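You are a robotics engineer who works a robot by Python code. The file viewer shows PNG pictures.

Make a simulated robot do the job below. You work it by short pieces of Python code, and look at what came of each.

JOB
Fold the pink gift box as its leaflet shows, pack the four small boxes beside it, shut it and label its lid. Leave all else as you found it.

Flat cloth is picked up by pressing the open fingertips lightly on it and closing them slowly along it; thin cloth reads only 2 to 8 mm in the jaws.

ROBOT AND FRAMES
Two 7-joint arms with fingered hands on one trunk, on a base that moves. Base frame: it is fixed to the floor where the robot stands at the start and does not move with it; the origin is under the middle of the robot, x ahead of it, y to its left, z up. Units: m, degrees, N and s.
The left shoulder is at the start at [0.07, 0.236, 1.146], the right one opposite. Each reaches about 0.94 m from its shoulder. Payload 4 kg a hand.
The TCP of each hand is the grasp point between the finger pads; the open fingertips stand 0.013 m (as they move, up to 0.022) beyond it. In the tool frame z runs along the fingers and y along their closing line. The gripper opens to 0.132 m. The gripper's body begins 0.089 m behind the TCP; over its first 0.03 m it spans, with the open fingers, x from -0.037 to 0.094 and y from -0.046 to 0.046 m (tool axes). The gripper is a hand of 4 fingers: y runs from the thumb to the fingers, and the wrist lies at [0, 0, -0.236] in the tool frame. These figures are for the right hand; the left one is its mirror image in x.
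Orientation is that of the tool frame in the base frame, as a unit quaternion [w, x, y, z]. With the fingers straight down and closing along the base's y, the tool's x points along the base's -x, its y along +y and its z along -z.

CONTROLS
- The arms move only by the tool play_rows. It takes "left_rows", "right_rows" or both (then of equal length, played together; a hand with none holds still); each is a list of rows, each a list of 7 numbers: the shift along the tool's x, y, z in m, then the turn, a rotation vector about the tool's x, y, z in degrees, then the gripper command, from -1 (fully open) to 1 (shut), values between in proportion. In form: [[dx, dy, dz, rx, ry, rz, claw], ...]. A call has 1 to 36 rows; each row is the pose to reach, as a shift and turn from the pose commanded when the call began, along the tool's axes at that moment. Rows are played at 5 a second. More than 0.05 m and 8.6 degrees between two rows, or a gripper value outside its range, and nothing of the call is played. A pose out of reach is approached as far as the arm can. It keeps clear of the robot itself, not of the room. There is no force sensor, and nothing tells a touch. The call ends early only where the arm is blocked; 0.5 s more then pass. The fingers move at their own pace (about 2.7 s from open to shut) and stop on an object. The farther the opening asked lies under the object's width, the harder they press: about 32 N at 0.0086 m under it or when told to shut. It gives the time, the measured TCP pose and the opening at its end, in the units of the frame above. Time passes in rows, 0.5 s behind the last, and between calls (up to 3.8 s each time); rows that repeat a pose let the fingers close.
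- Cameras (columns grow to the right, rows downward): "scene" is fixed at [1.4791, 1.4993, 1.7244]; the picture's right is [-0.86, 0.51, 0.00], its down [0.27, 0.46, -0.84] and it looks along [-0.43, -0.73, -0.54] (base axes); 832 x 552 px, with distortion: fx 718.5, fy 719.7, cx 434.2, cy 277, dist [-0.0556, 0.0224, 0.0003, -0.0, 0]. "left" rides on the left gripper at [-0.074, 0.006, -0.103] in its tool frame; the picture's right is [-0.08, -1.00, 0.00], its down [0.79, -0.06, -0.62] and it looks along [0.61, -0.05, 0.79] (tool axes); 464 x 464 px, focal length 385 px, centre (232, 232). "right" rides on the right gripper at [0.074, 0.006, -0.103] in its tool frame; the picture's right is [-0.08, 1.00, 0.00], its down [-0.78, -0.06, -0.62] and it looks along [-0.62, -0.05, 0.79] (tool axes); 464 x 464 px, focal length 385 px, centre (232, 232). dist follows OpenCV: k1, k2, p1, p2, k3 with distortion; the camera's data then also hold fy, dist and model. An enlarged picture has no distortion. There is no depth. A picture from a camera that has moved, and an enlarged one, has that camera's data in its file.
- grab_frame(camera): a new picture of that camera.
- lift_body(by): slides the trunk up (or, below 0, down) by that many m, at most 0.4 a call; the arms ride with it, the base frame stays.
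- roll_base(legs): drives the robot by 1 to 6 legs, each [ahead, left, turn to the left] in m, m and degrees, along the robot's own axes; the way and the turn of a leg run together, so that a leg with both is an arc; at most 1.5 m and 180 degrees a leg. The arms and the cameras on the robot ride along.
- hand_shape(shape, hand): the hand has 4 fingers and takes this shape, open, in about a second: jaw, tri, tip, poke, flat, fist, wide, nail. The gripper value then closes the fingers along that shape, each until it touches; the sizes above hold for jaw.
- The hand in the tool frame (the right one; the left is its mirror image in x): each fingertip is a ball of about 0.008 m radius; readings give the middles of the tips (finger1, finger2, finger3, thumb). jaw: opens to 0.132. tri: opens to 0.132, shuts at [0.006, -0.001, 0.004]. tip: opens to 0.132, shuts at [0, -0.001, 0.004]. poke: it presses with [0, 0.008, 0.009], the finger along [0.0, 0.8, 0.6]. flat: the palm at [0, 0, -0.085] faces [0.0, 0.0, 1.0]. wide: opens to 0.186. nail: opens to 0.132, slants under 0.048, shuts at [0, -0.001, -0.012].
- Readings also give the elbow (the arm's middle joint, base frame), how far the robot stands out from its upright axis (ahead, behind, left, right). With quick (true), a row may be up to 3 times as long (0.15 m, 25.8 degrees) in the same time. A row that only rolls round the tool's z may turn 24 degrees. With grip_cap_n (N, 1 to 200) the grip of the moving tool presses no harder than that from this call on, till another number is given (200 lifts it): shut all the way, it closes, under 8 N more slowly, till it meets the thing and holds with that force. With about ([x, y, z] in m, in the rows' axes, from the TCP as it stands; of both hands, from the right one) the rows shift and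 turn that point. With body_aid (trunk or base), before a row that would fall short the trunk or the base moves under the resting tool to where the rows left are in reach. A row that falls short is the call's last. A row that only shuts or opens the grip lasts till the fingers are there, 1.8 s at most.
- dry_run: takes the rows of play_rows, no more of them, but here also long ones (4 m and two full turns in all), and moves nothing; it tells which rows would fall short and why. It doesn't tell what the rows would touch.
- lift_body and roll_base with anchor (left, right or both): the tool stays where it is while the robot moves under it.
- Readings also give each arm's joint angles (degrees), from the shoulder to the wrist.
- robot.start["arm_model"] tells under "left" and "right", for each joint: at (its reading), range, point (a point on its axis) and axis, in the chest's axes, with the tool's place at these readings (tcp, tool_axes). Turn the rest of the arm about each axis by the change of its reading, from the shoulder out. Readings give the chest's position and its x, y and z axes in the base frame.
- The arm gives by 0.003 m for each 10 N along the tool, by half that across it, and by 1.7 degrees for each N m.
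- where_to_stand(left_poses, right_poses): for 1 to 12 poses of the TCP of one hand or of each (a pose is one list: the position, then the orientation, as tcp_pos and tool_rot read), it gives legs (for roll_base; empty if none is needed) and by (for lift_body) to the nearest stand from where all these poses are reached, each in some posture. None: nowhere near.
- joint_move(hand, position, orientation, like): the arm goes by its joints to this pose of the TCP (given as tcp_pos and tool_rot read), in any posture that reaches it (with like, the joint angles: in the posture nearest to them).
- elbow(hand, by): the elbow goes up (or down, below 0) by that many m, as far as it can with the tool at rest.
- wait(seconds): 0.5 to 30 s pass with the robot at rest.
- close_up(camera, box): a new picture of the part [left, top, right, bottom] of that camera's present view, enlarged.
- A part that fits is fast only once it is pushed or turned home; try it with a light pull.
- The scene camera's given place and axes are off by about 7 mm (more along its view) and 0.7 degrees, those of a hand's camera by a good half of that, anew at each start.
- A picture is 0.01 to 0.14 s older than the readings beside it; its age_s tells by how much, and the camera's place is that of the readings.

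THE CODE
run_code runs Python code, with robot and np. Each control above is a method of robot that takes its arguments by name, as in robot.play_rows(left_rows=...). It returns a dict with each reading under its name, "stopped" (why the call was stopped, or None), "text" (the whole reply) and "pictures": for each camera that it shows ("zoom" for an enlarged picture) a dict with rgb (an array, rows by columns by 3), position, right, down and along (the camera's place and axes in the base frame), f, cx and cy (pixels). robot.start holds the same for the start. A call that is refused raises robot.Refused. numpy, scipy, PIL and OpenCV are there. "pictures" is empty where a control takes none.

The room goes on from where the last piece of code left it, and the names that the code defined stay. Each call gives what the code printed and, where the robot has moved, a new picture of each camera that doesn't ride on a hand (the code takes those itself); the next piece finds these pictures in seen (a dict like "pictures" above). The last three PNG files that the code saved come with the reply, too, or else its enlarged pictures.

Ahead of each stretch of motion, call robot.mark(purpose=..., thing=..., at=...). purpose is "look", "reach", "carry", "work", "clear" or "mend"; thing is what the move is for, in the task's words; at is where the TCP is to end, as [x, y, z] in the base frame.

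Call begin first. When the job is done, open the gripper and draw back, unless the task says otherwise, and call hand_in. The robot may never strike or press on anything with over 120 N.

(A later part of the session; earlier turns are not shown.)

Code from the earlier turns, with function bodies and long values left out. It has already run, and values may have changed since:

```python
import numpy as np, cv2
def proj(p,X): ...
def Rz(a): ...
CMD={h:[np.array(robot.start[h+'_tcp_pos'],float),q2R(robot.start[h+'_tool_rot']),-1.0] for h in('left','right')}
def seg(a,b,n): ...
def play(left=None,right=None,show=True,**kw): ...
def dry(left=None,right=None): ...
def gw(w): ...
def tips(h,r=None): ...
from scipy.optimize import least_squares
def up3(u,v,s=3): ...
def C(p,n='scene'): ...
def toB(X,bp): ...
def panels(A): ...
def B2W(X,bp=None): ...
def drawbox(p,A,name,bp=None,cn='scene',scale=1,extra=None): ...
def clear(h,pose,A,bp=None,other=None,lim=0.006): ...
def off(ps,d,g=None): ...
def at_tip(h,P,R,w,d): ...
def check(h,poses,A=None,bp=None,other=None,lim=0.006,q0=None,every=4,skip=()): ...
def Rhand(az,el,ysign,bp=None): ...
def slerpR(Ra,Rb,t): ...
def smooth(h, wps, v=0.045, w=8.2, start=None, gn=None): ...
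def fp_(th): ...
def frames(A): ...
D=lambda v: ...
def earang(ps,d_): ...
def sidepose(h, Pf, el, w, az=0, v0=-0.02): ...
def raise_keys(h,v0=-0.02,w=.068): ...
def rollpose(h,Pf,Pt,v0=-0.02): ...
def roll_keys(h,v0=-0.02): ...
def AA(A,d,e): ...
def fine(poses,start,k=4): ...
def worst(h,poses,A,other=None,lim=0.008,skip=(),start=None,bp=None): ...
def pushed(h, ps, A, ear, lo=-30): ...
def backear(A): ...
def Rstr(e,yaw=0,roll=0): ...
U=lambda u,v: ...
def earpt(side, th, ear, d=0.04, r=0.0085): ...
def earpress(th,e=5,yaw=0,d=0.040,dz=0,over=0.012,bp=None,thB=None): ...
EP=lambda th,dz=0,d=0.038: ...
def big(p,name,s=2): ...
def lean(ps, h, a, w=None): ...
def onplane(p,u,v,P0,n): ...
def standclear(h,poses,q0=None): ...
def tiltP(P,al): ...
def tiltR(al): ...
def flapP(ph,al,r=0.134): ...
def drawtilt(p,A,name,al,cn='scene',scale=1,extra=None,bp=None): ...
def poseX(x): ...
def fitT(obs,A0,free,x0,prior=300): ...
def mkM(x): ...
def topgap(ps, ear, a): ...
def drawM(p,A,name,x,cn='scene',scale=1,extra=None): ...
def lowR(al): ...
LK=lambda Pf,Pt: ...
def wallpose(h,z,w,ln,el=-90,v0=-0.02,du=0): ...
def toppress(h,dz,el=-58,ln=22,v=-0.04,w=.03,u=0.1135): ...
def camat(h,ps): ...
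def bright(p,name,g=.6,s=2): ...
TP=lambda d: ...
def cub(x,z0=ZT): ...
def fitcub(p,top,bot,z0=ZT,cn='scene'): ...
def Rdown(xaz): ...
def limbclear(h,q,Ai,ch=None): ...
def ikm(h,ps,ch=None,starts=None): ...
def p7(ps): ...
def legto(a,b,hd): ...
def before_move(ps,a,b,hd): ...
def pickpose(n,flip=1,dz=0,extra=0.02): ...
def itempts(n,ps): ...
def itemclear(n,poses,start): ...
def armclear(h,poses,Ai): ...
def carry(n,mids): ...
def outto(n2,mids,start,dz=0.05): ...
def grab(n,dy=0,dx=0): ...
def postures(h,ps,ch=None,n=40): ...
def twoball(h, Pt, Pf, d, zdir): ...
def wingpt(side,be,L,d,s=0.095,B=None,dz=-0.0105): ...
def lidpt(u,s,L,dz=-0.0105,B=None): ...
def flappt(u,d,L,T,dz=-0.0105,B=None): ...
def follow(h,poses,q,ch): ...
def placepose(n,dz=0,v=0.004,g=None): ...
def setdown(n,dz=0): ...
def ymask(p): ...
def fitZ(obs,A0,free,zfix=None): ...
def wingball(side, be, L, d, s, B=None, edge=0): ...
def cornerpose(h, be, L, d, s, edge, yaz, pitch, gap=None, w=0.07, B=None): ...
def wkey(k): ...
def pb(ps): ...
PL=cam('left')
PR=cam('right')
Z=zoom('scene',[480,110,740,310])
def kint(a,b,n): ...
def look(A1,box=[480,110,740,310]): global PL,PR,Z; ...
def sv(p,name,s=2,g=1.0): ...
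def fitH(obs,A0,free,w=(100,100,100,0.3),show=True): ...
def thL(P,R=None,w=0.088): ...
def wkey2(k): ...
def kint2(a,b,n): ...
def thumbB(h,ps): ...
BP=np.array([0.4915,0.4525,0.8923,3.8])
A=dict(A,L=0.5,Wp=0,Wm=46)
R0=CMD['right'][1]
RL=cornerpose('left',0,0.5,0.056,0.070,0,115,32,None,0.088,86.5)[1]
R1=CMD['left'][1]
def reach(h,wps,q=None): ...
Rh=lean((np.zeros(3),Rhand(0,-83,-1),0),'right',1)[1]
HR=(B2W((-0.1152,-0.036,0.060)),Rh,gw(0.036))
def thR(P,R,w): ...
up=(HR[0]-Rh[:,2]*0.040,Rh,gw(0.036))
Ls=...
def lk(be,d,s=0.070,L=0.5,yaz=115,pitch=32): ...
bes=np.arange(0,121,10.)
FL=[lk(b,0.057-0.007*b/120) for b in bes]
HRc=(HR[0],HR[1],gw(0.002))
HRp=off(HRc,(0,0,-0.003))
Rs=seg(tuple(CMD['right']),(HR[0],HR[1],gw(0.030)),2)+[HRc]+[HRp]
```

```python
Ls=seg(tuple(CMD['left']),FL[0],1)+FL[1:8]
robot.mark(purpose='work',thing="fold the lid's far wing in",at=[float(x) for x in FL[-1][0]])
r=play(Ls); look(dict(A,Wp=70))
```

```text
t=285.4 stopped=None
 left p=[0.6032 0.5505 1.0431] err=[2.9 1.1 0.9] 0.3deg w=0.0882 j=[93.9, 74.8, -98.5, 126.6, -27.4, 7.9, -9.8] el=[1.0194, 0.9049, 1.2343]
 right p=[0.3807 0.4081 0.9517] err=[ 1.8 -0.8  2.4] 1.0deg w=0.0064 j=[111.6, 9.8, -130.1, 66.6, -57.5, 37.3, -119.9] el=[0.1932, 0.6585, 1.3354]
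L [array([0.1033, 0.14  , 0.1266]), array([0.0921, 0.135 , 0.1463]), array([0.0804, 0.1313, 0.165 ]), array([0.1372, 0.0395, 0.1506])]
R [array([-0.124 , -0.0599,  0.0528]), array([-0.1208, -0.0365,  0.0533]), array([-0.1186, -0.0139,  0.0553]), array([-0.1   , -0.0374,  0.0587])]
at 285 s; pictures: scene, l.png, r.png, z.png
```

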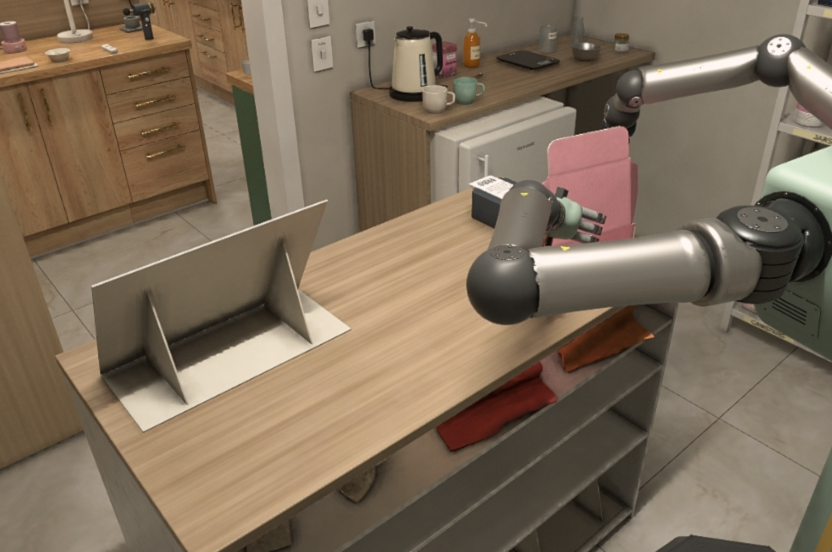

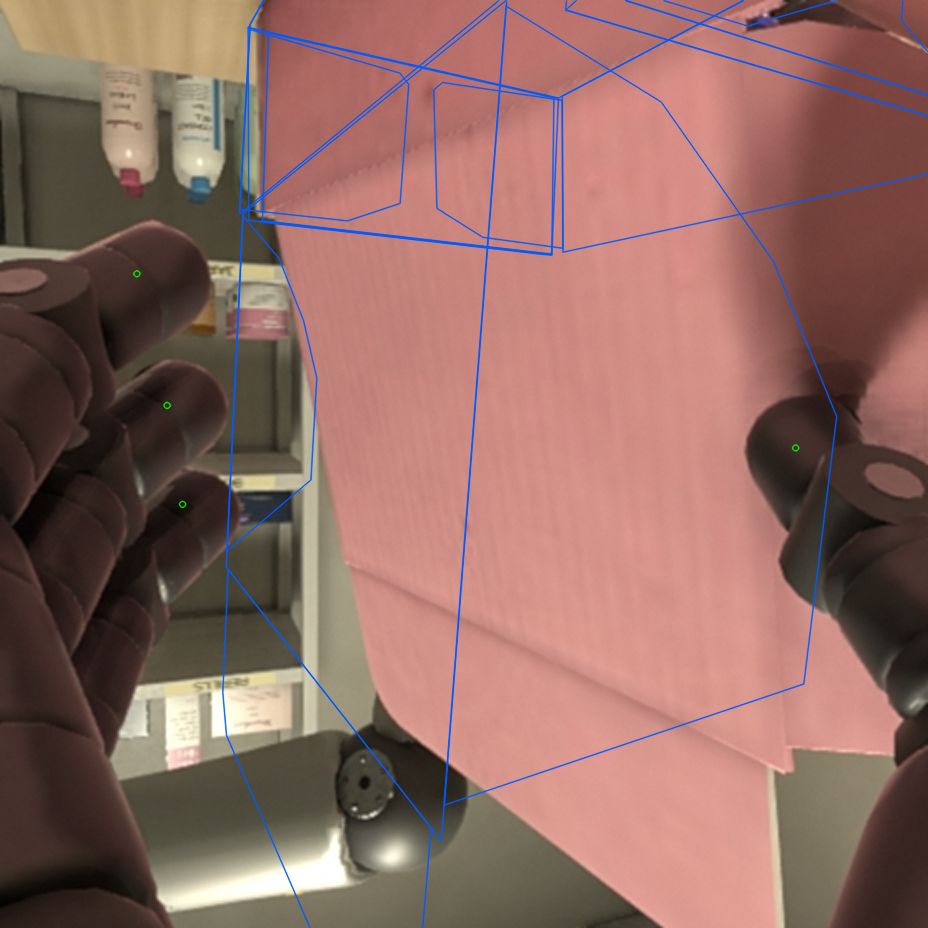

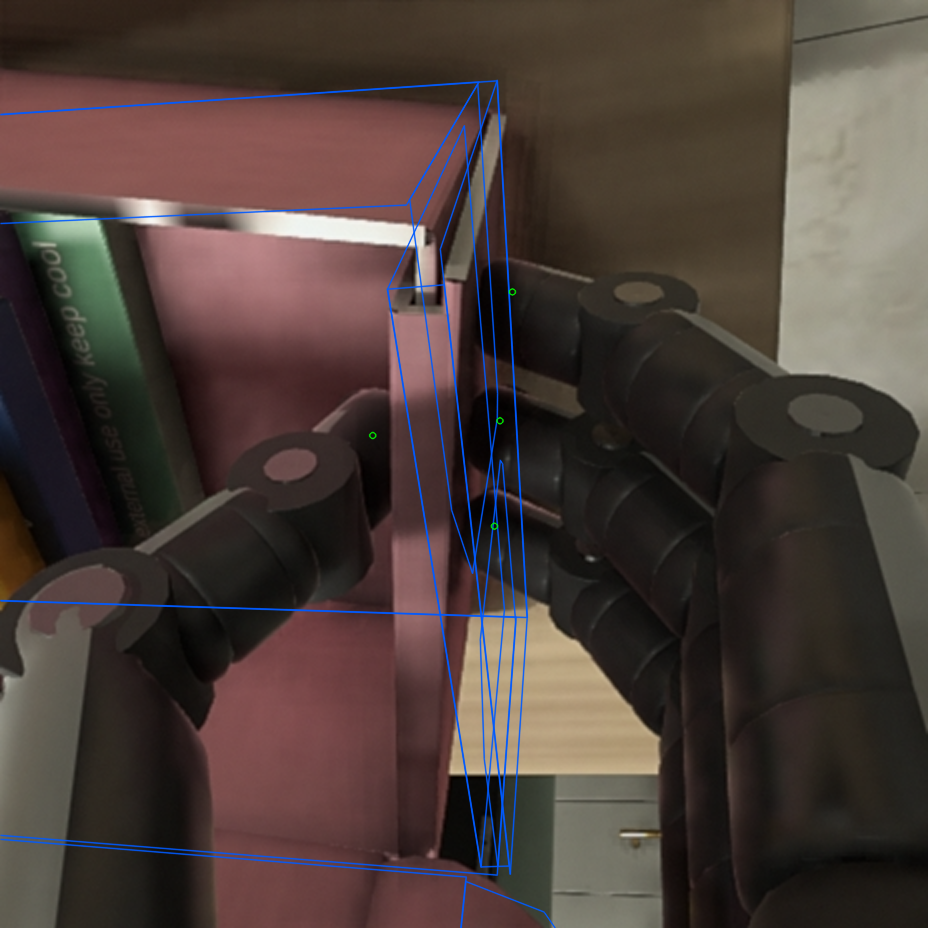

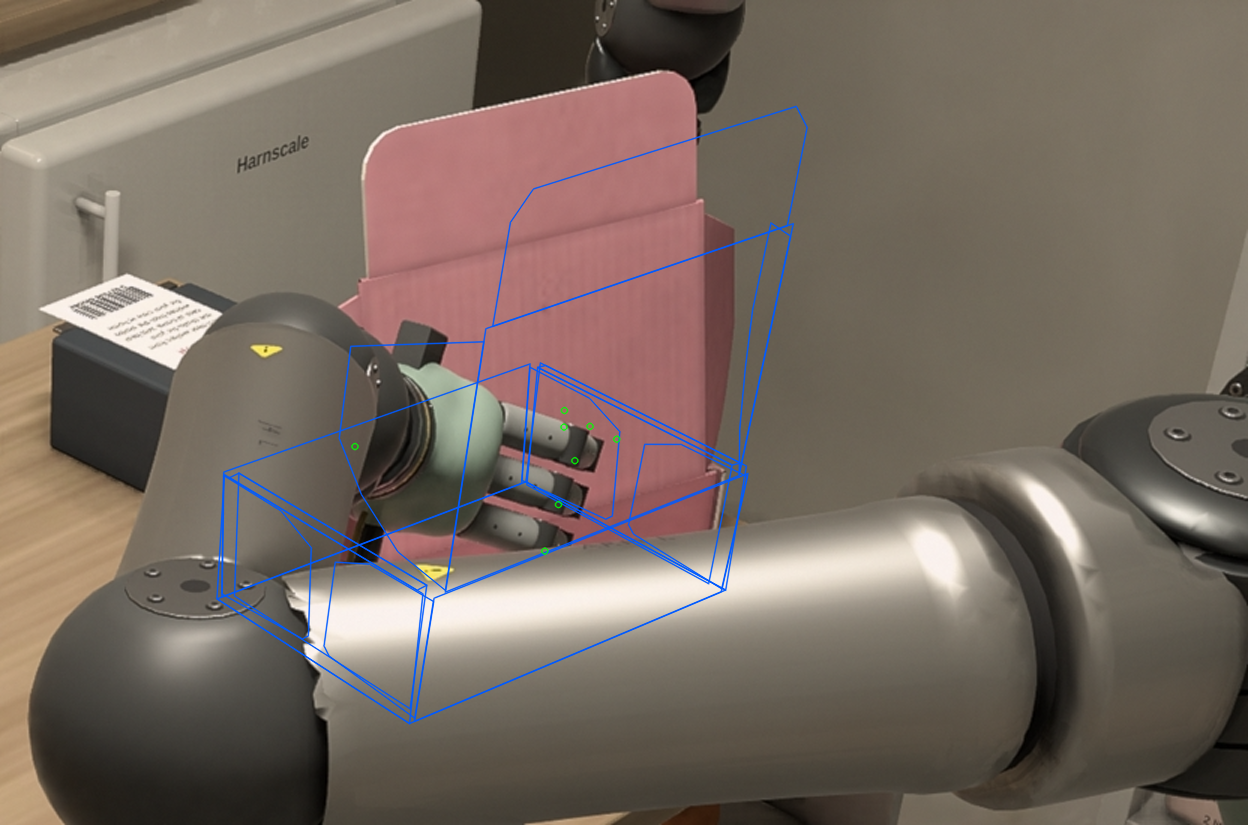

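```python
sv(PL,'l.png',2,0.8); sv(PR,'r.png',2,0.6); sv(Z,'z.png',2,0.8)
```

```text
at 285 s; pictures: l.png, r.png, z.png
```

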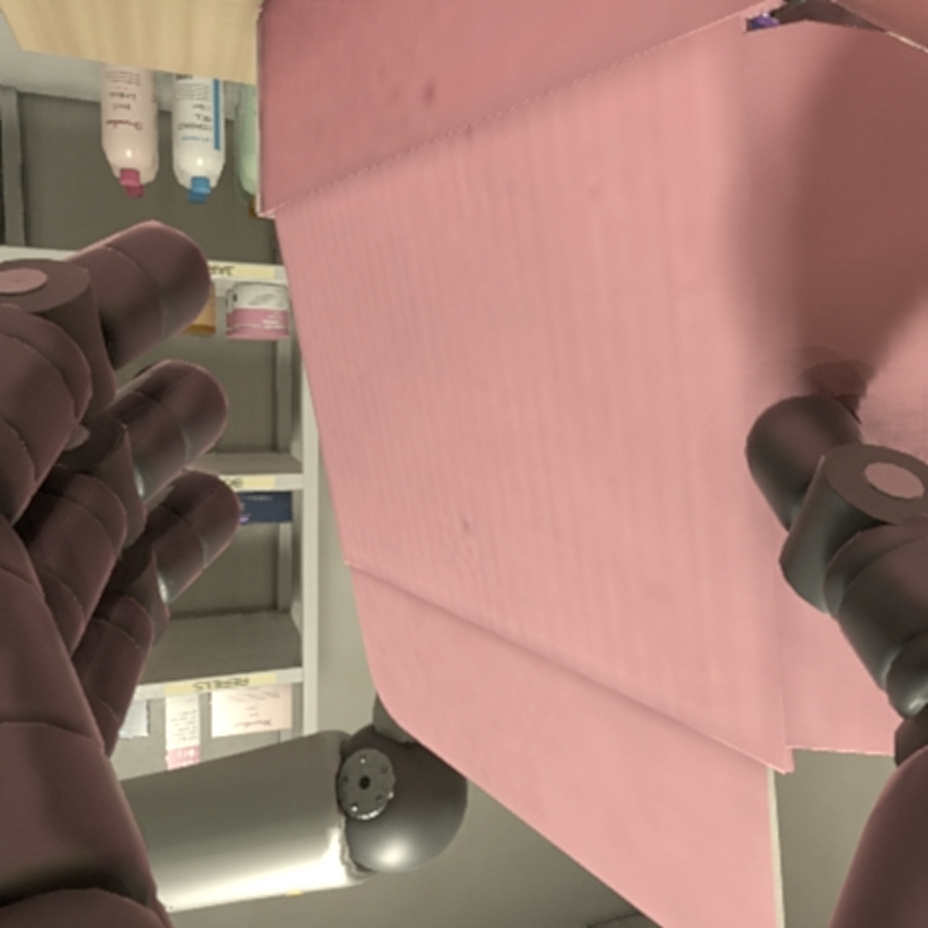

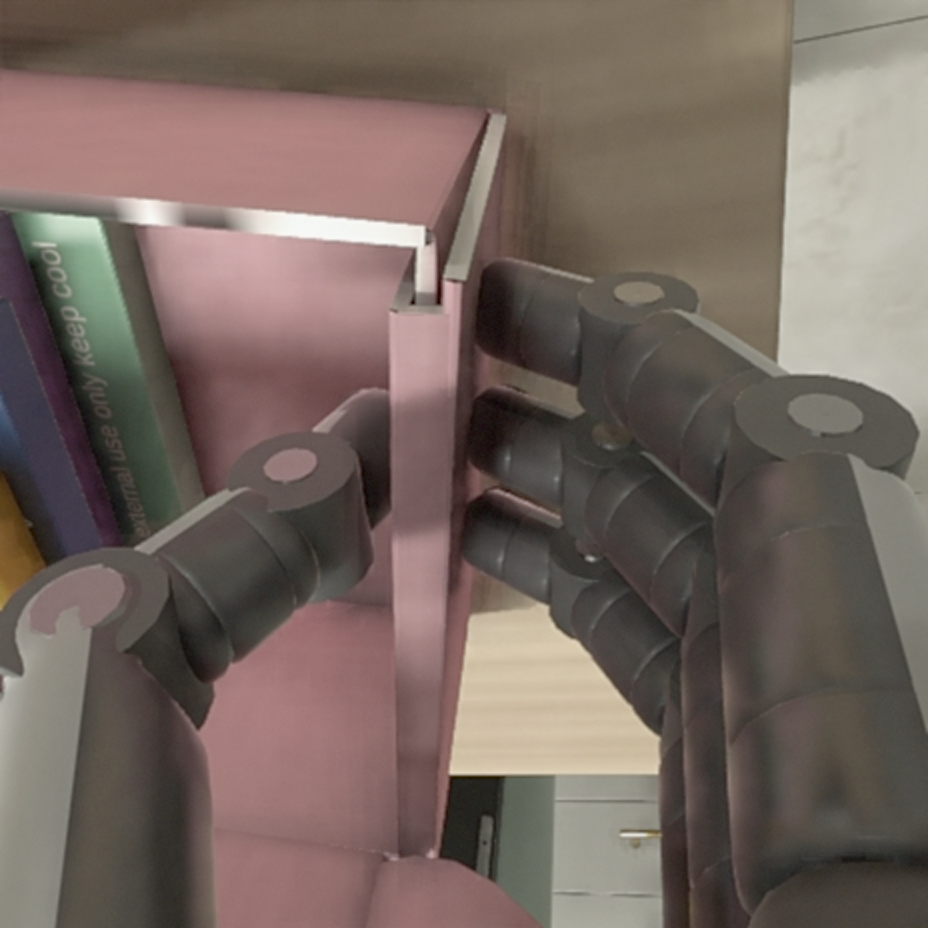

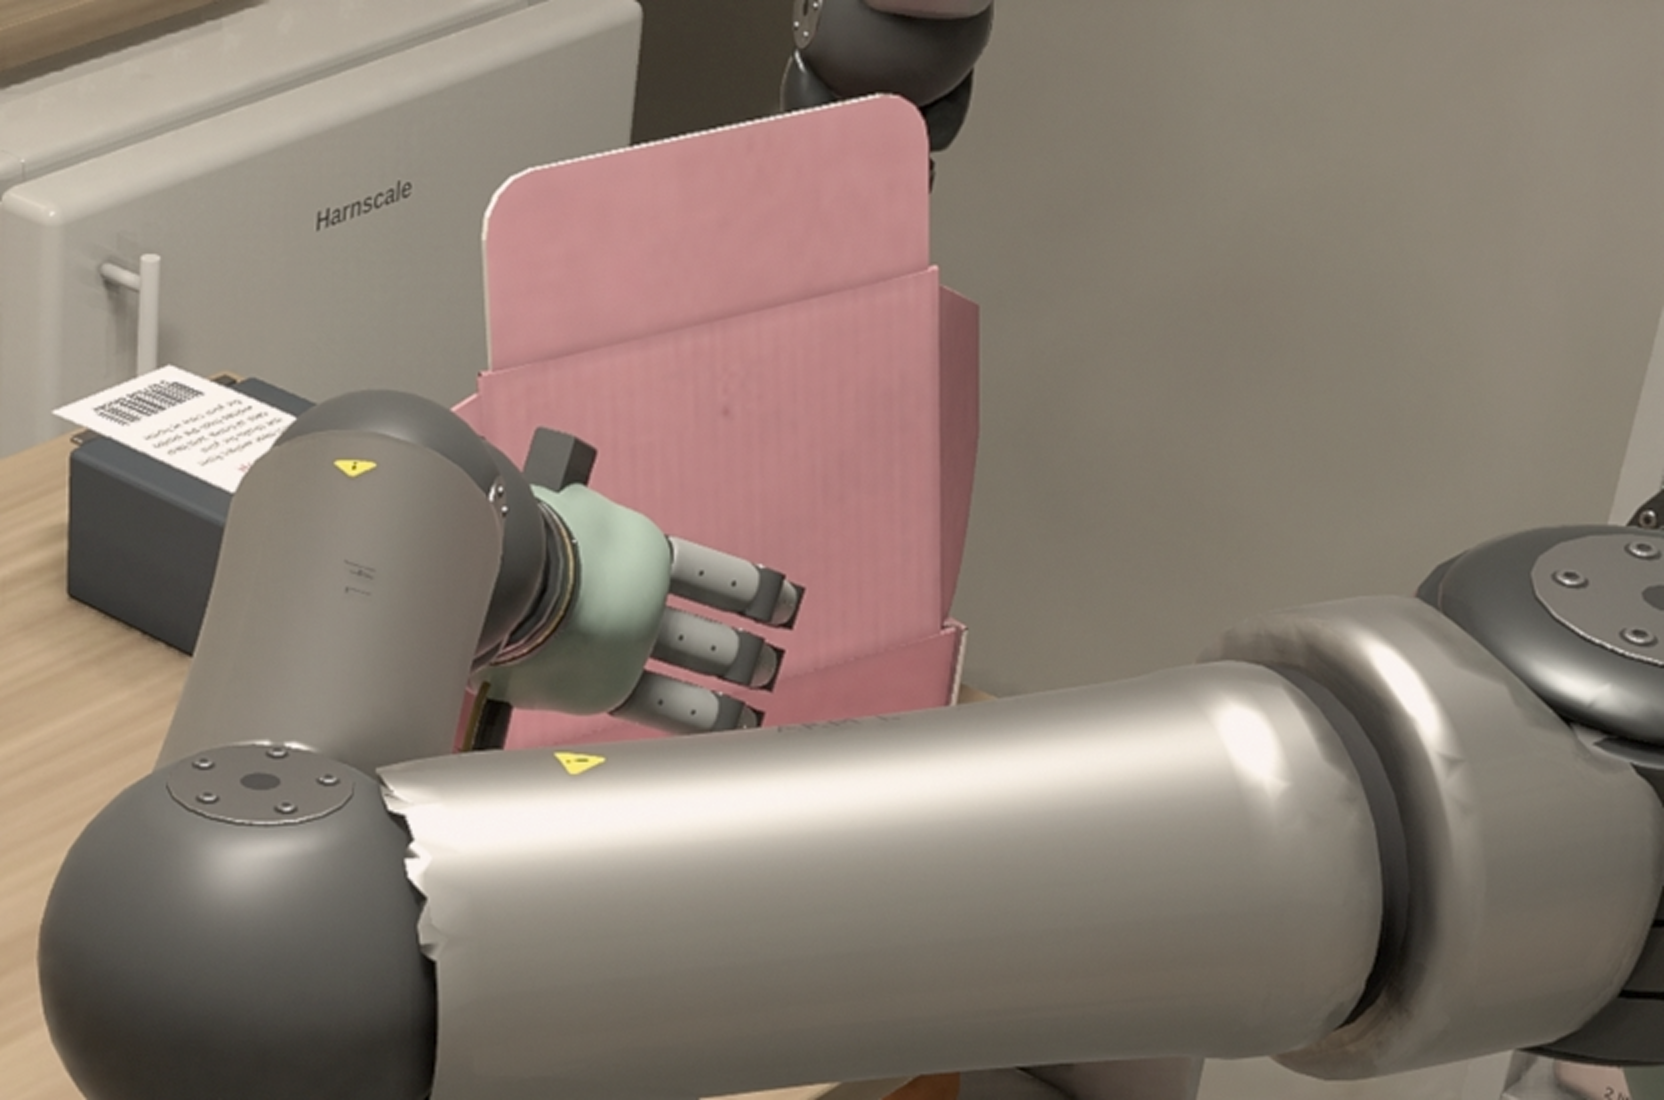

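```python
def fitL(obs,lines,A0,free,w=(1,1,300,0.01),bp0=None):
    # obs: corners; lines: (cam,pic,panel,i,j,u,v) a pixel on the edge i-j
    bp0=BP if bp0 is None else bp0
    def f(x):
        A_=dict(A0);A_.update(zip(free,x[4:]));bp=np.array(x[:4]); Pn=panels(A_); out=[]
        for cn,p,k,i,u,v in obs:
            X=B2W(Pn[k][i],bp); out+=list((proj(C(p,cn),X)-[u,v])/p['f']*np.linalg.norm(p['position']-X)*1000)
        for cn,p,k,i,j,u,v in lines:
            X=B2W(Pn[k][i],bp); a=proj(C(p,cn),X); b=proj(C(p,cn),B2W(Pn[k][j],bp)); e=(b-a)/np.linalg.norm(b-a); d=np.array([u,v])-a
            out.append((e[0]*d[1]-e[1]*d[0])/p['f']*np.linalg.norm(p['position']-X)*1000)
        return np.r_[out,(bp-bp0)*w]
    s=least_squares(f,list(bp0)+[A0.get(k,0) for k in free],x_scale=[.001,.001,.001,1]+[1]*len(free)); A_=dict(A0);A_.update(zip(free,np.round(s.x[4:],1))); bp=s.x[:4]
    print({k:float(A_[k]) for k in free},np.round(bp,4),'d',np.round(toB(bp[:3],BP)*1000,1),'res',np.round(s.fun[:-4],1))
    return A_,bp
oS=[('scene',Z,k,i,*U(u,v)) for k,i,u,v in [('L',2,480,374),('L',3,936,267),('B',3,955,626),('T',3,527,171),('T',4,885,95),('Wm',5,940,286),('Wm',4,978,305),('Wm',3,976,452)]]
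oL=[('left',PL,k,i,*U(u,v)) for k,i,u,v in [('L',2,792,770),('L',3,347,562),('Wp',5,790,748),('B',3,265,215),('Wp',0,747,30)]]
lL=[('left',PL,'Wp',5,4,*U(895,753)),('left',PL,'Wp',1,2,*U(925,50))]
Af,bpf=fitL(oS+oL,lL,dict(A,L=20,Wp=10),['L','B','Wp','Wm','T'])
AL,bpL=fitL(oL,lL,dict(A,L=20,Wp=10,B=88),['L','Wp'])
for A_,bp_ in((Af,bpf),(AL,bpL)): print(np.round(np.linalg.inv(frames(A_)['Wp'])@np.r_[toB(tips('left')[3],bp_),1],4))
print(clear('right',tuple(CMD['right']),Af,bp=bpf,lim=0.02))
drawbox(PL,Af,'l.png',bp=bpf,cn='left',scale=2); drawbox(Z,Af,'z.png',bp=bpf,scale=1.5)
```

```text
{'L': 18.2, 'B': 85.2, 'Wp': 7.3, 'Wm': 36.2, 'T': -1.6} [ 0.4991  0.4301  0.895  -4.0003] d [  6.1 -22.8   2.7] res [-2.4  0.1 -0.7  0.3 -0.2  2.4 -7.8  4.4  5.5  2.2 -2.2 -0.2 -0.7  1.5  0.8 -8.1 -1.3  1.1 -0.7 -0.4 -1.2 -0.3 -0.4 -0.2 -1.6  1.1  0.6 -1.6]
{'L': 15.4, 'Wp': 4.8} [ 0.5002  0.4335  0.8944 -4.1002] d [  7.4 -19.5   2.1] res [ 0.1  1.  -0.1 -0.5  0.2 -0.4  0.1 -0.8 -0.2  0.4  0.1 -0.3]
[ 0.1198  0.2248 -0.0137  1.    ]
[ 0.1193  0.225  -0.0137  1.    ]
['f1/Fm 15', 'f1tip/Fm 0', 'f2/Fm 18', 'f2tip/Fm 4', 'f3tip/Fm 7', 'th/Fm 10', 'thtip/Fm -1', 'f3tip/Bm 15', 'palm/Wm 16', 'blk/Wm 2', 'f1/Om 12', 'f1tip/Om -3', 'f2/Om 15', 'f2tip/Om 0', 'f3/Om 18', 'f3tip/Om 3', 'th/Om 13', 'thtip/Om 3', 'f1/Sm 18', 'f1tip/Sm 19', 'th/Sm 9', 'thtip/Sm 12', 'f1/Im 18', 'f1tip/Im 4', 'f2tip/Im 7', 'f3tip/Im 10', 'th/Im 7', 'thtip/Im -4']
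at 285 s; pictures: l.png, z.png
```

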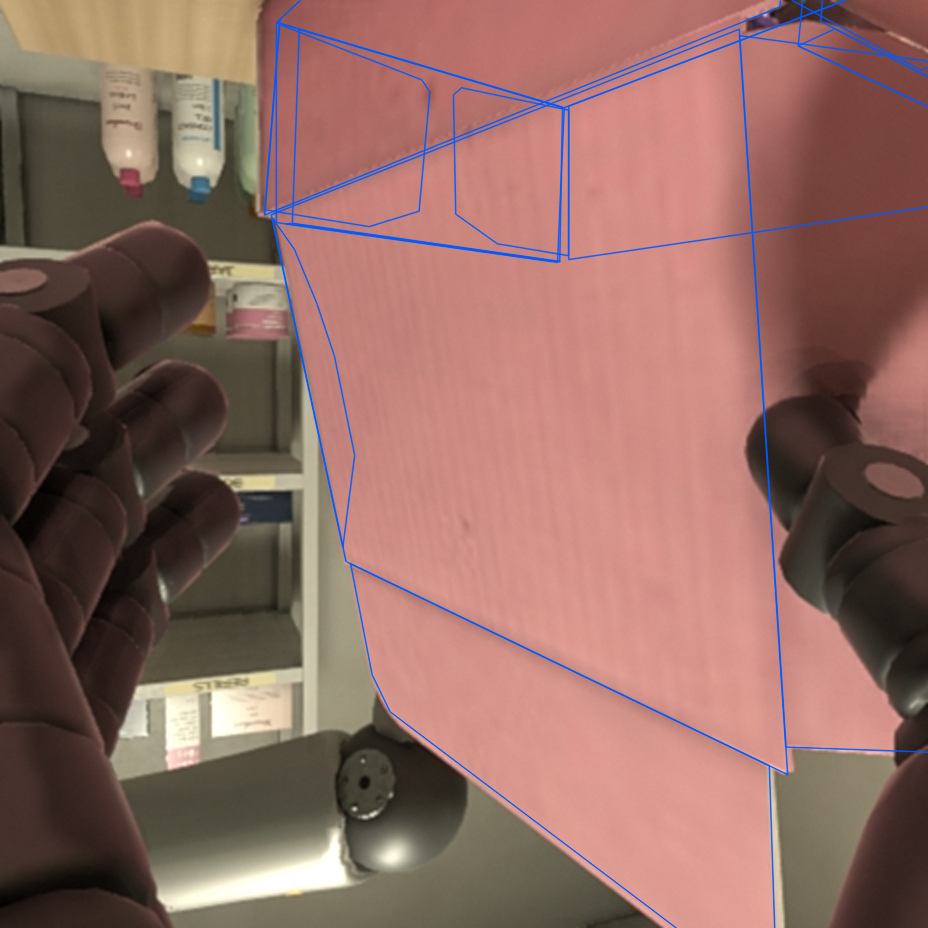

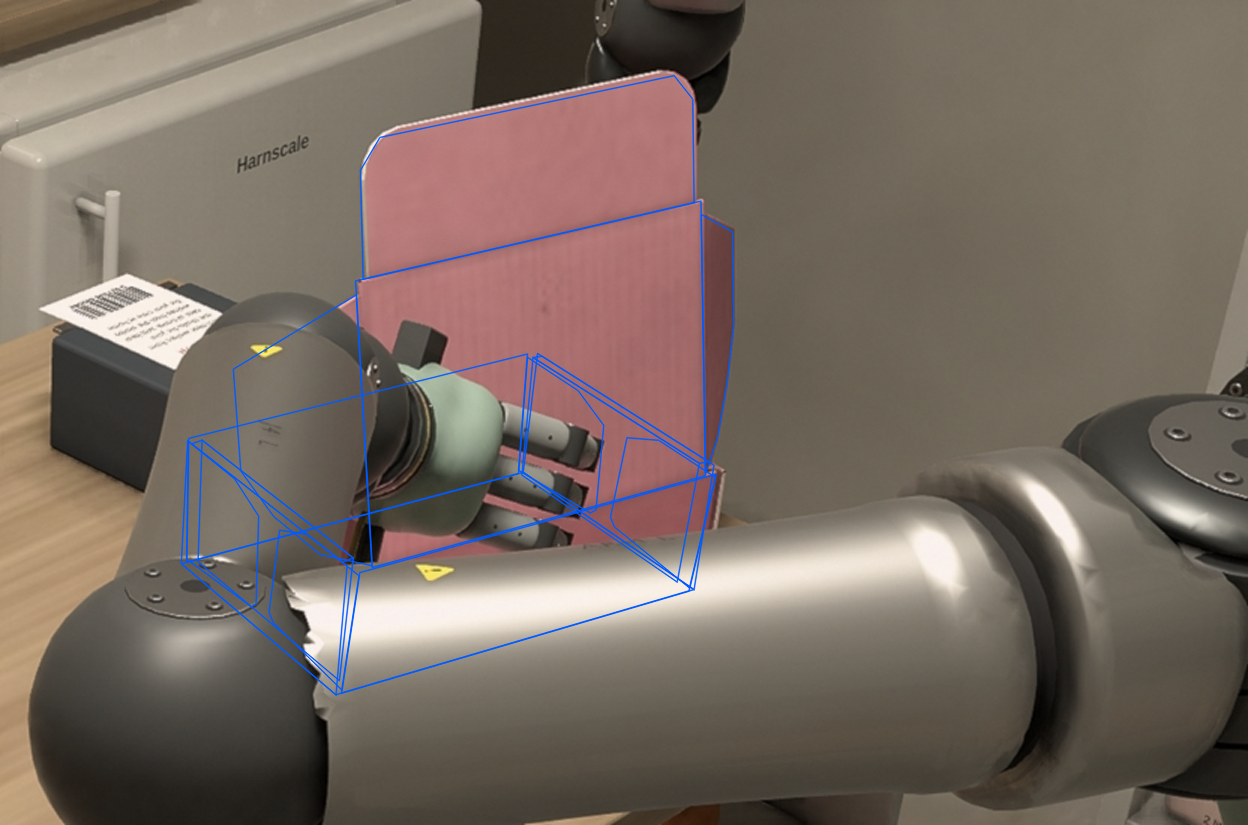

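```python
BP_h=BP.copy(); RLw=CMD['left'][1].copy()
BP=np.array([0.4995,0.4315,0.8923,-4.0]); A=dict(A,L=17,Wp=6,Wm=37,B=86.5)
OL=thumbB('left',CMD['left'])-wingball('p',6,17,0.0125,0.070); print(OL)
def lk(be,L,d,s=0.064,R=None): return at_tip('left',B2W(wingball('p',be,L,d,s)+OL),RLw if R is None else R,0.088,'t')
ks=[(8,13,0.028,0.068),(11,10,0.044,0.066),(17,11,0.056,0.064),(24,15,0.057,0.064)]
Ls=[lk(*k) for k in ks]
print(thumbB('left',CMD['left']))
for k,p in zip(ks,Ls): print(thumbB('left',p),clear('left',p,dict(A,Wp=k[0],L=k[1]),lim=0.012))
Rs=[off(tuple(CMD['right']),(0,0,-0.003))]
dry(Ls,Rs)
robot.mark(purpose='work',thing="fold the lid's far wing in",at=[float(x) for x in Ls[-1][0]])
r=play(Ls,Rs); look(dict(A,Wp=24,L=15))
```

```text
[-0.0024  0.004   0.0024]
[0.1185 0.0778 0.1497]
[0.1341 0.0804 0.1477] ['thtip/Wp 5']
[0.1501 0.0797 0.1454] ['thtip/Wp 5']
[0.1614 0.0706 0.1422] ['thtip/Wp 5']
[0.161  0.0593 0.1396] ['thtip/Wp 5']
every row is in reach
left fingertips at the last pose, as now bent (base frame): [[0.624, 0.578, 1.009], [0.613, 0.573, 1.028], [0.603, 0.568, 1.048], [0.665, 0.48, 1.033]]
right fingertips at the last pose, as now bent (base frame): [[0.371, 0.386, 0.939], [0.373, 0.409, 0.94], [0.373, 0.432, 0.942], [0.393, 0.41, 0.945]]
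t=286.7 stopped=None
 left p=[0.6438 0.5293 1.0335] err=[2.4 1.4 1.5] 0.1deg w=0.0878 j=[94.5, 76.3, -100.5, 119.8, -27.1, 15.0, -14.6] el=[1.0201, 0.9118, 1.2301]
 right p=[0.3811 0.4077 0.9514] err=[ 2.2 -1.2  5.1] 0.9deg w=0.0066 j=[110.7, 10.0, -128.4, 65.4, -59.5, 36.6, -121.4] el=[0.1946, 0.6596, 1.3311]
L [array([0.1161, 0.1549, 0.1169]), array([0.1057, 0.1485, 0.1367]), array([0.0946, 0.1434, 0.1554]), array([0.1628, 0.0597, 0.1411])]
R [array([-0.1237, -0.0561,  0.0526]), array([-0.1238, -0.0326,  0.053 ]), array([-0.1233, -0.0098,  0.0542]), array([-0.103 , -0.0306,  0.0584])]
at 287 s; pictures: scene, l.png, r.png, z.png
```

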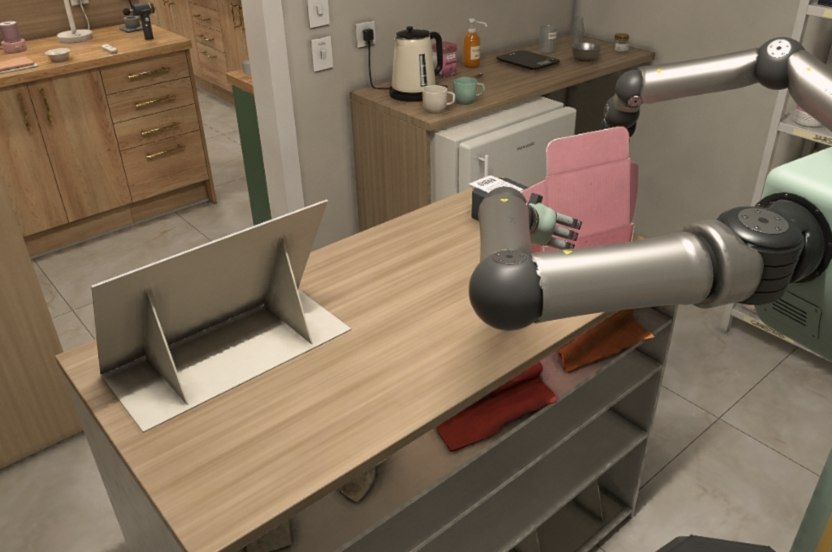

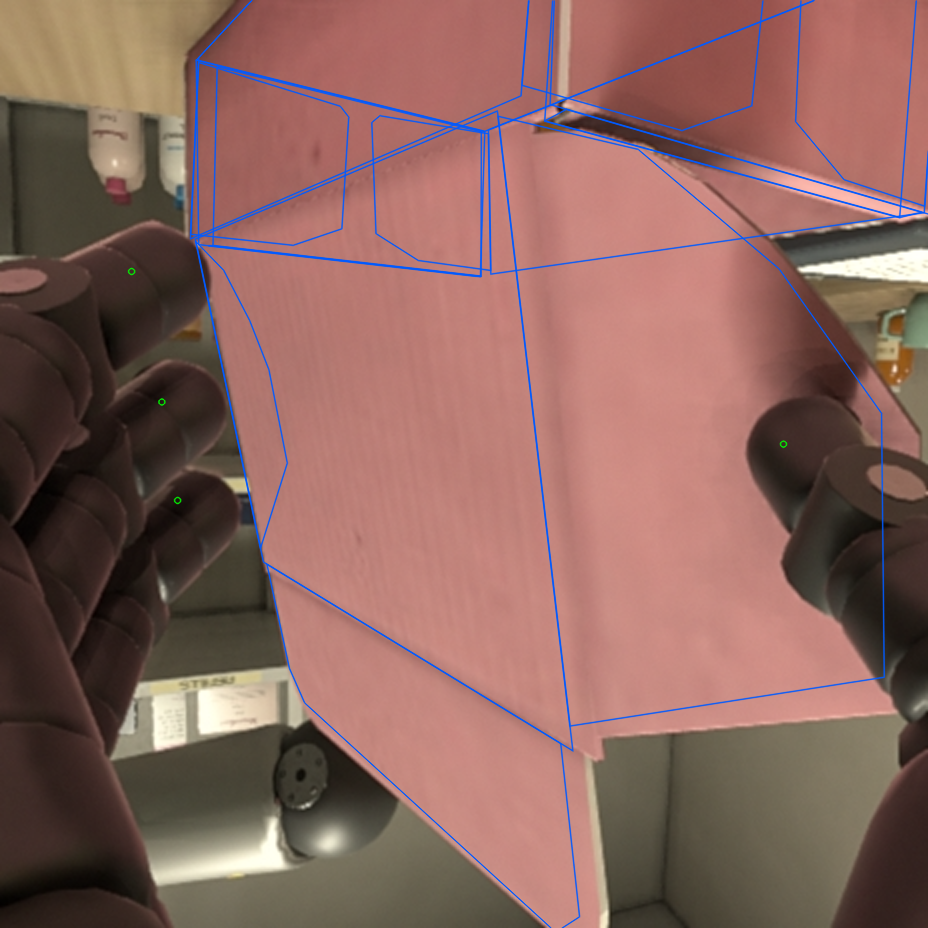

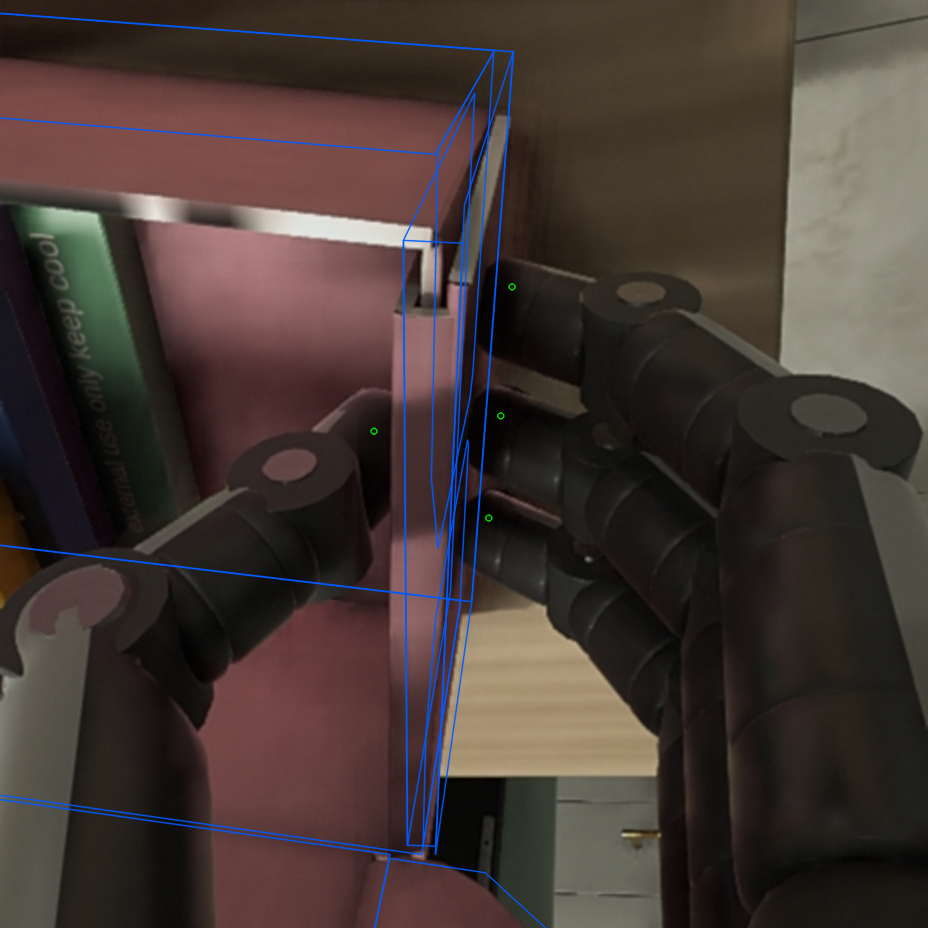

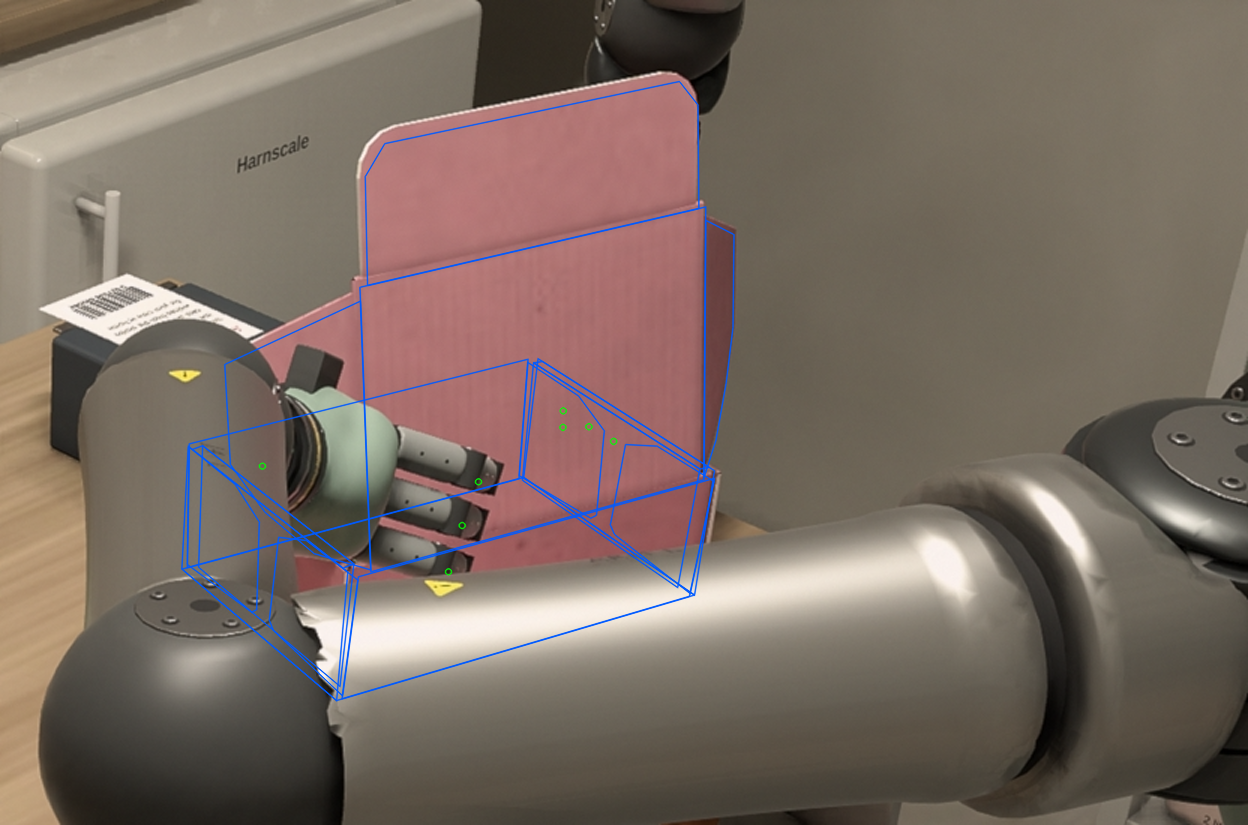

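```python
oL=[('left',PL,k,i,*U(u,v)) for k,i,u,v in [('L',2,601,757),('L',3,267,570),('Wp',5,602,737),('Wp',3,920,435),('floor',3,188,57)]]
lL=[('left',PL,'Wp',5,4,*U(890,714))]
U15=lambda u,v:up3(u,v,1.5)
oS=[('scene',Z,k,i,*U15(u,v)) for k,i,u,v in [('L',2,353,280),('L',3,703,202),('B',3,717,471),('Wm',4,734,230)]]
Af,bpf=fitL(oS+oL,lL,dict(A,L=16,Wp=20),['L','Wp','Wm'])
print(np.round(np.linalg.inv(frames(Af)['Wp'])@np.r_[toB(tips('left')[3],bpf),1],4))
ks=[(30,18,0.056),(37,20,0.055),(45,21,0.054),(54,20,0.053),(63,18,0.052)]
Ls=[lk(*k) for k in ks]
for k,p in zip(ks,Ls): print(thumbB('left',p),clear('left',p,dict(A,Wp=k[0],L=k[1]),lim=0.012),[s for s in clear('right',tuple(CMD['right']),dict(A,Wp=k[0],L=k[1]),lim=0.012) if 'Wm' in s or '/T' in s or '/L' in s])
dry(Ls)
r=play(Ls); look(dict(A,Wp=63,L=18))
```

```text
{'L': 16.3, 'Wp': 16.7, 'Wm': 37.4} [ 0.501   0.4316  0.8959 -5.8615] d [1.5 0.2 3.6] res [-3.  -1.2 -0.7  0.4 -1.8  3.2 -0.   1.8 -0.4  0.7 -1.2 -0.5 -1.4 -0.5 -1.9  1.2  0.6  3.1  1. ]
[ 0.1582  0.2175 -0.0112  1.    ]
[0.1583 0.0511 0.1367] ['thtip/Wp 4'] ['blk/Wm -1']
[0.1547 0.0436 0.1339] ['thtip/Wp 4'] ['palm/Wm 8', 'blk/Wm -4']
[0.15   0.037  0.1313] ['thtip/Wp 3'] ['palm/Wm 7', 'blk/Wm -5']
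[0.1439 0.0323 0.1305] ['thtip/Wp 2'] ['palm/Wm 8', 'blk/Wm -4']
[0.1371 0.0295 0.1312] ['thtip/Wp 1'] ['blk/Wm -1']
every row is in reach
left fingertips at the last pose, as now bent (base frame): [[0.598, 0.55, 1.0], [0.588, 0.545, 1.02], [0.577, 0.54, 1.04], [0.639, 0.453, 1.024]]
t=288.2 stopped=None
 left p=[0.6187 0.5013 1.0237] err=[3.1 1.4 0.1] 0.3deg w=0.0877 j=[92.4, 69.7, -100.0, 116.0, -25.3, 12.3, -13.4] el=[1.0082, 0.8776, 1.2287]
 right p=[0.3811 0.4083 0.9505] err=[ 2.2 -0.6  4.2] 0.9deg w=0.0067 j=[110.7, 10.0, -128.4, 65.5, -59.6, 36.7, -121.5] el=[0.1946, 0.6596, 1.3311]
L [array([0.0929, 0.1251, 0.1071]), array([0.0824, 0.1187, 0.1268]), array([0.0713, 0.1135, 0.1454]), array([0.1417, 0.0303, 0.1324])]
R [array([-0.1237, -0.0555,  0.0516]), array([-0.1238, -0.032 ,  0.0521]), array([-0.1233, -0.0092,  0.0533]), array([-0.1031, -0.03  ,  0.0575])]
at 288 s; pictures: scene, l.png, r.png, z.png
```

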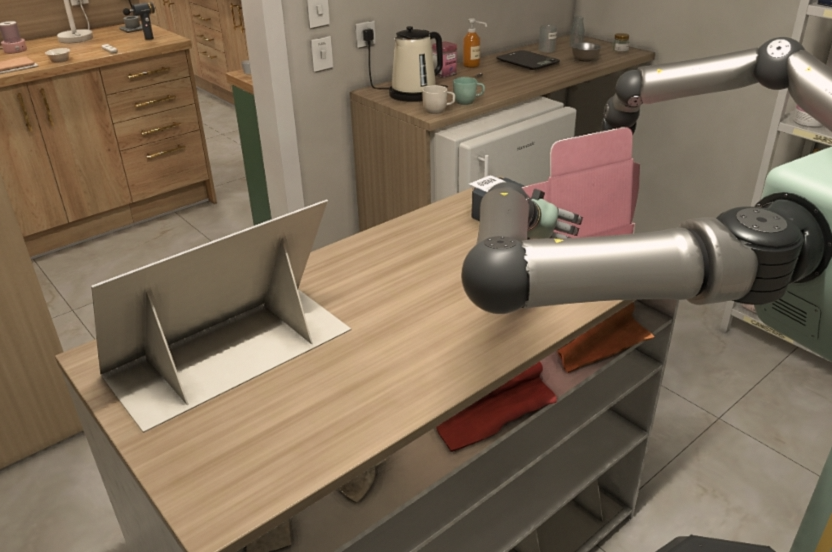

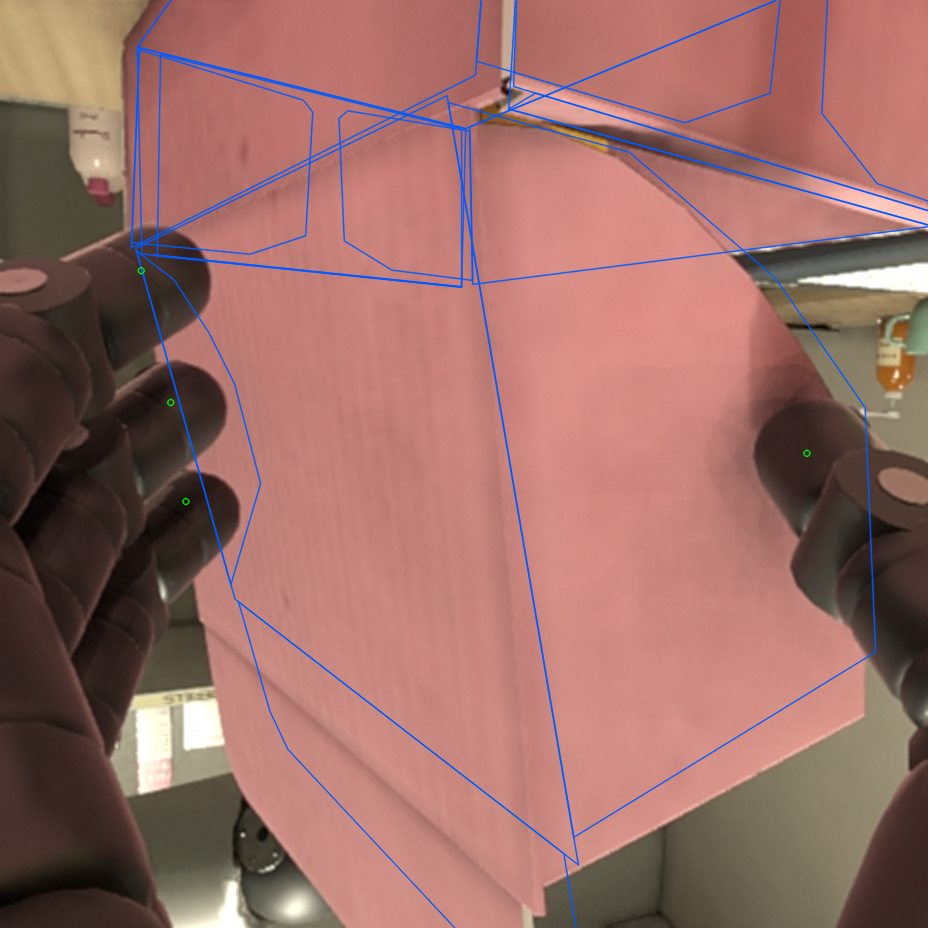

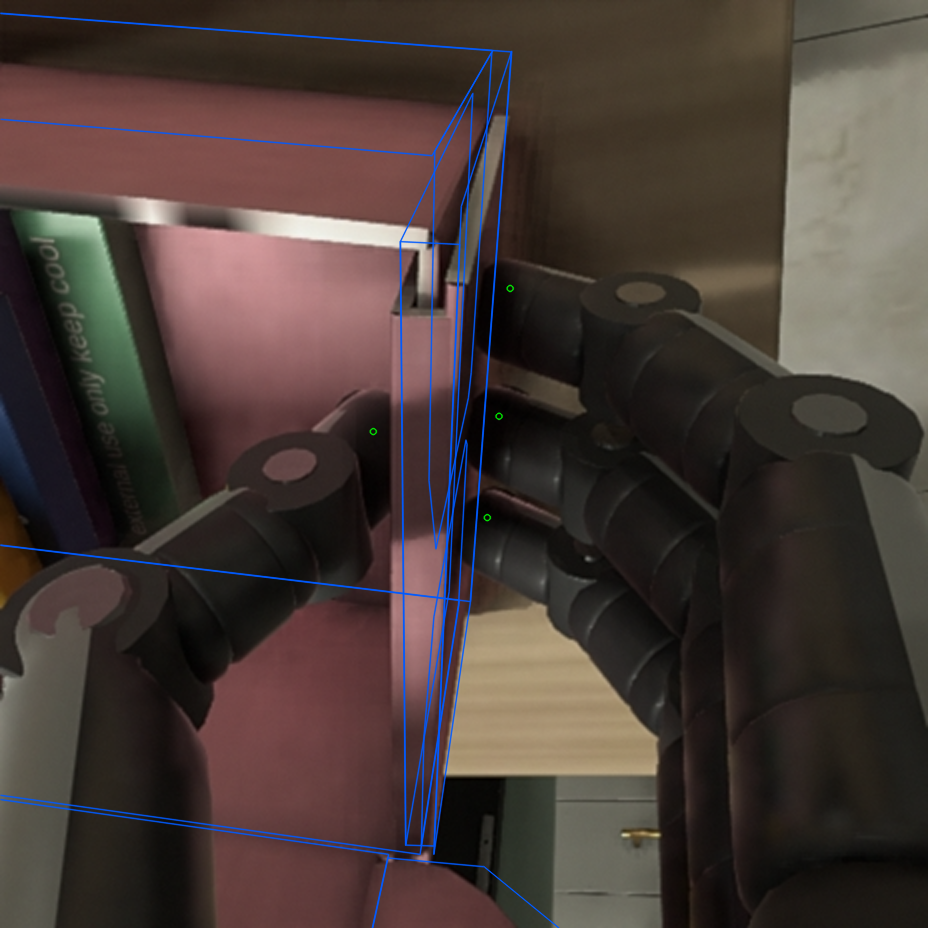

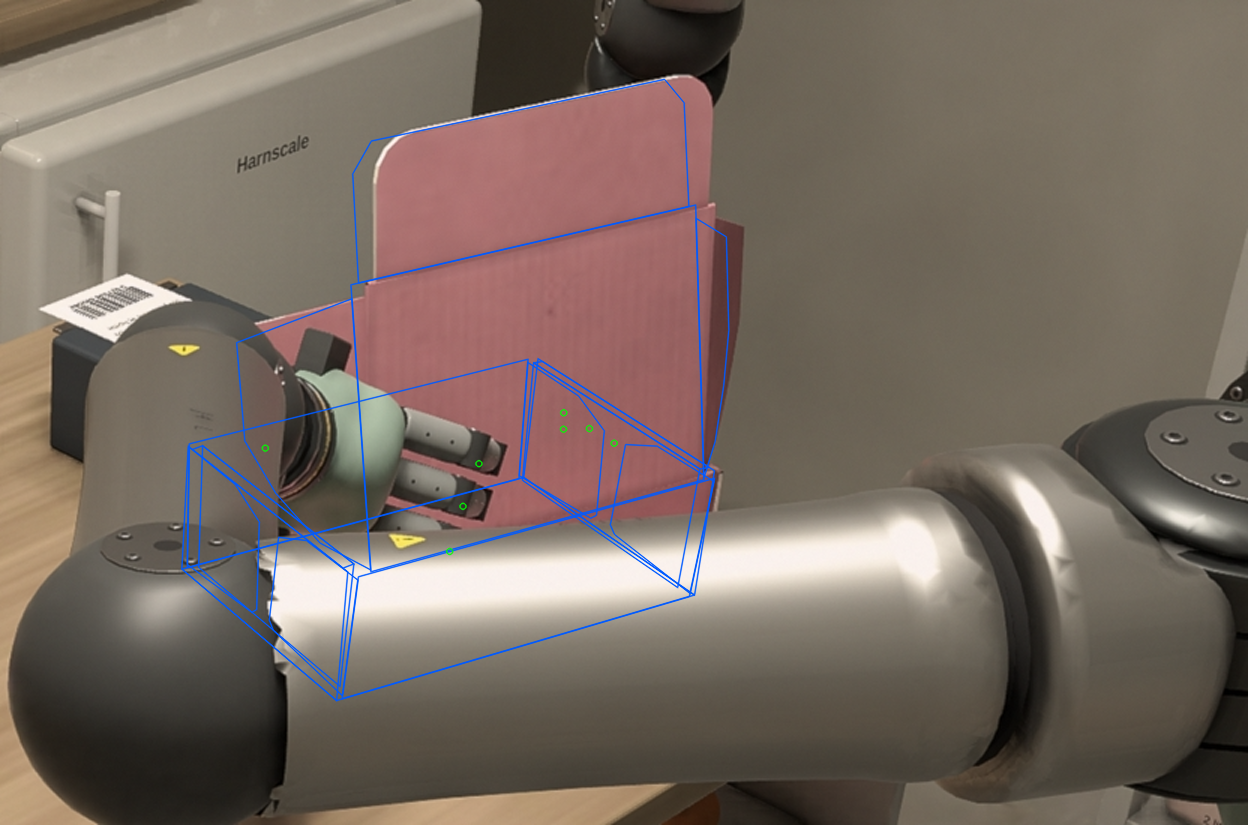

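```python
oL=[('left',PL,k,i,*U(u,v)) for k,i,u,v in [('L',2,543,914),('L',3,202,620),('Wp',5,545,885),('Wp',4,865,715),('floor',3,124,43),('Wp',0,481,122)]]
oS=[('scene',Z,k,i,*U15(u,v)) for k,i,u,v in [('L',2,365,284),('L',3,715,204),('B',3,717,471),('Wm',4,744,227)]]
Af,bpf=fitL(oS+oL,[],dict(A,L=13,Wp=60),['L','Wp','Wm'])
print(np.round(np.linalg.inv(frames(Af)['Wp'])@np.r_[toB(tips('left')[3],bpf),1],4))
ks=[(72,15,0.050),(81,12,0.048),(90,9,0.047),(99,6,0.0455),(108,3,0.044),(117,1,0.043)]
Ls=[lk(*k) for k in ks]
for k,p in zip(ks,Ls): print(thumbB('left',p),clear('left',p,dict(A,Wp=k[0],L=k[1]),lim=0.012))
```

```text
{'L': 12.9, 'Wp': 60.6, 'Wm': 37.6} [ 0.4994  0.4318  0.8955 -5.6549] d [-0.1  0.3  3.2] res [-2.3 -1.3  0.   0.8 -0.6  3.  -0.1  2.1  0.4 -0.1 -2.  -0.4 -0.7 -0.3  0.2 -0.2  2.   3.9 -2.   0.3]
[ 0.1579  0.214  -0.0099  1.    ]
[0.1296 0.0297 0.1336] ['thtip/Wp 1']
[0.122  0.0313 0.1362] ['thtip/Wp -0']
[0.1146 0.0333 0.1389] ['thtip/Wp -1']
[0.1073 0.0371 0.1416] ['th/Wp 11', 'thtip/Wp -2']
[0.1005 0.042  0.1441] ['th/Wp 8', 'thtip/Wp -2']
[0.094  0.0464 0.1455] ['th/Wp 6', 'thtip/Wp -2']
at 288 s; pictures: none, as the robot has not moved
```

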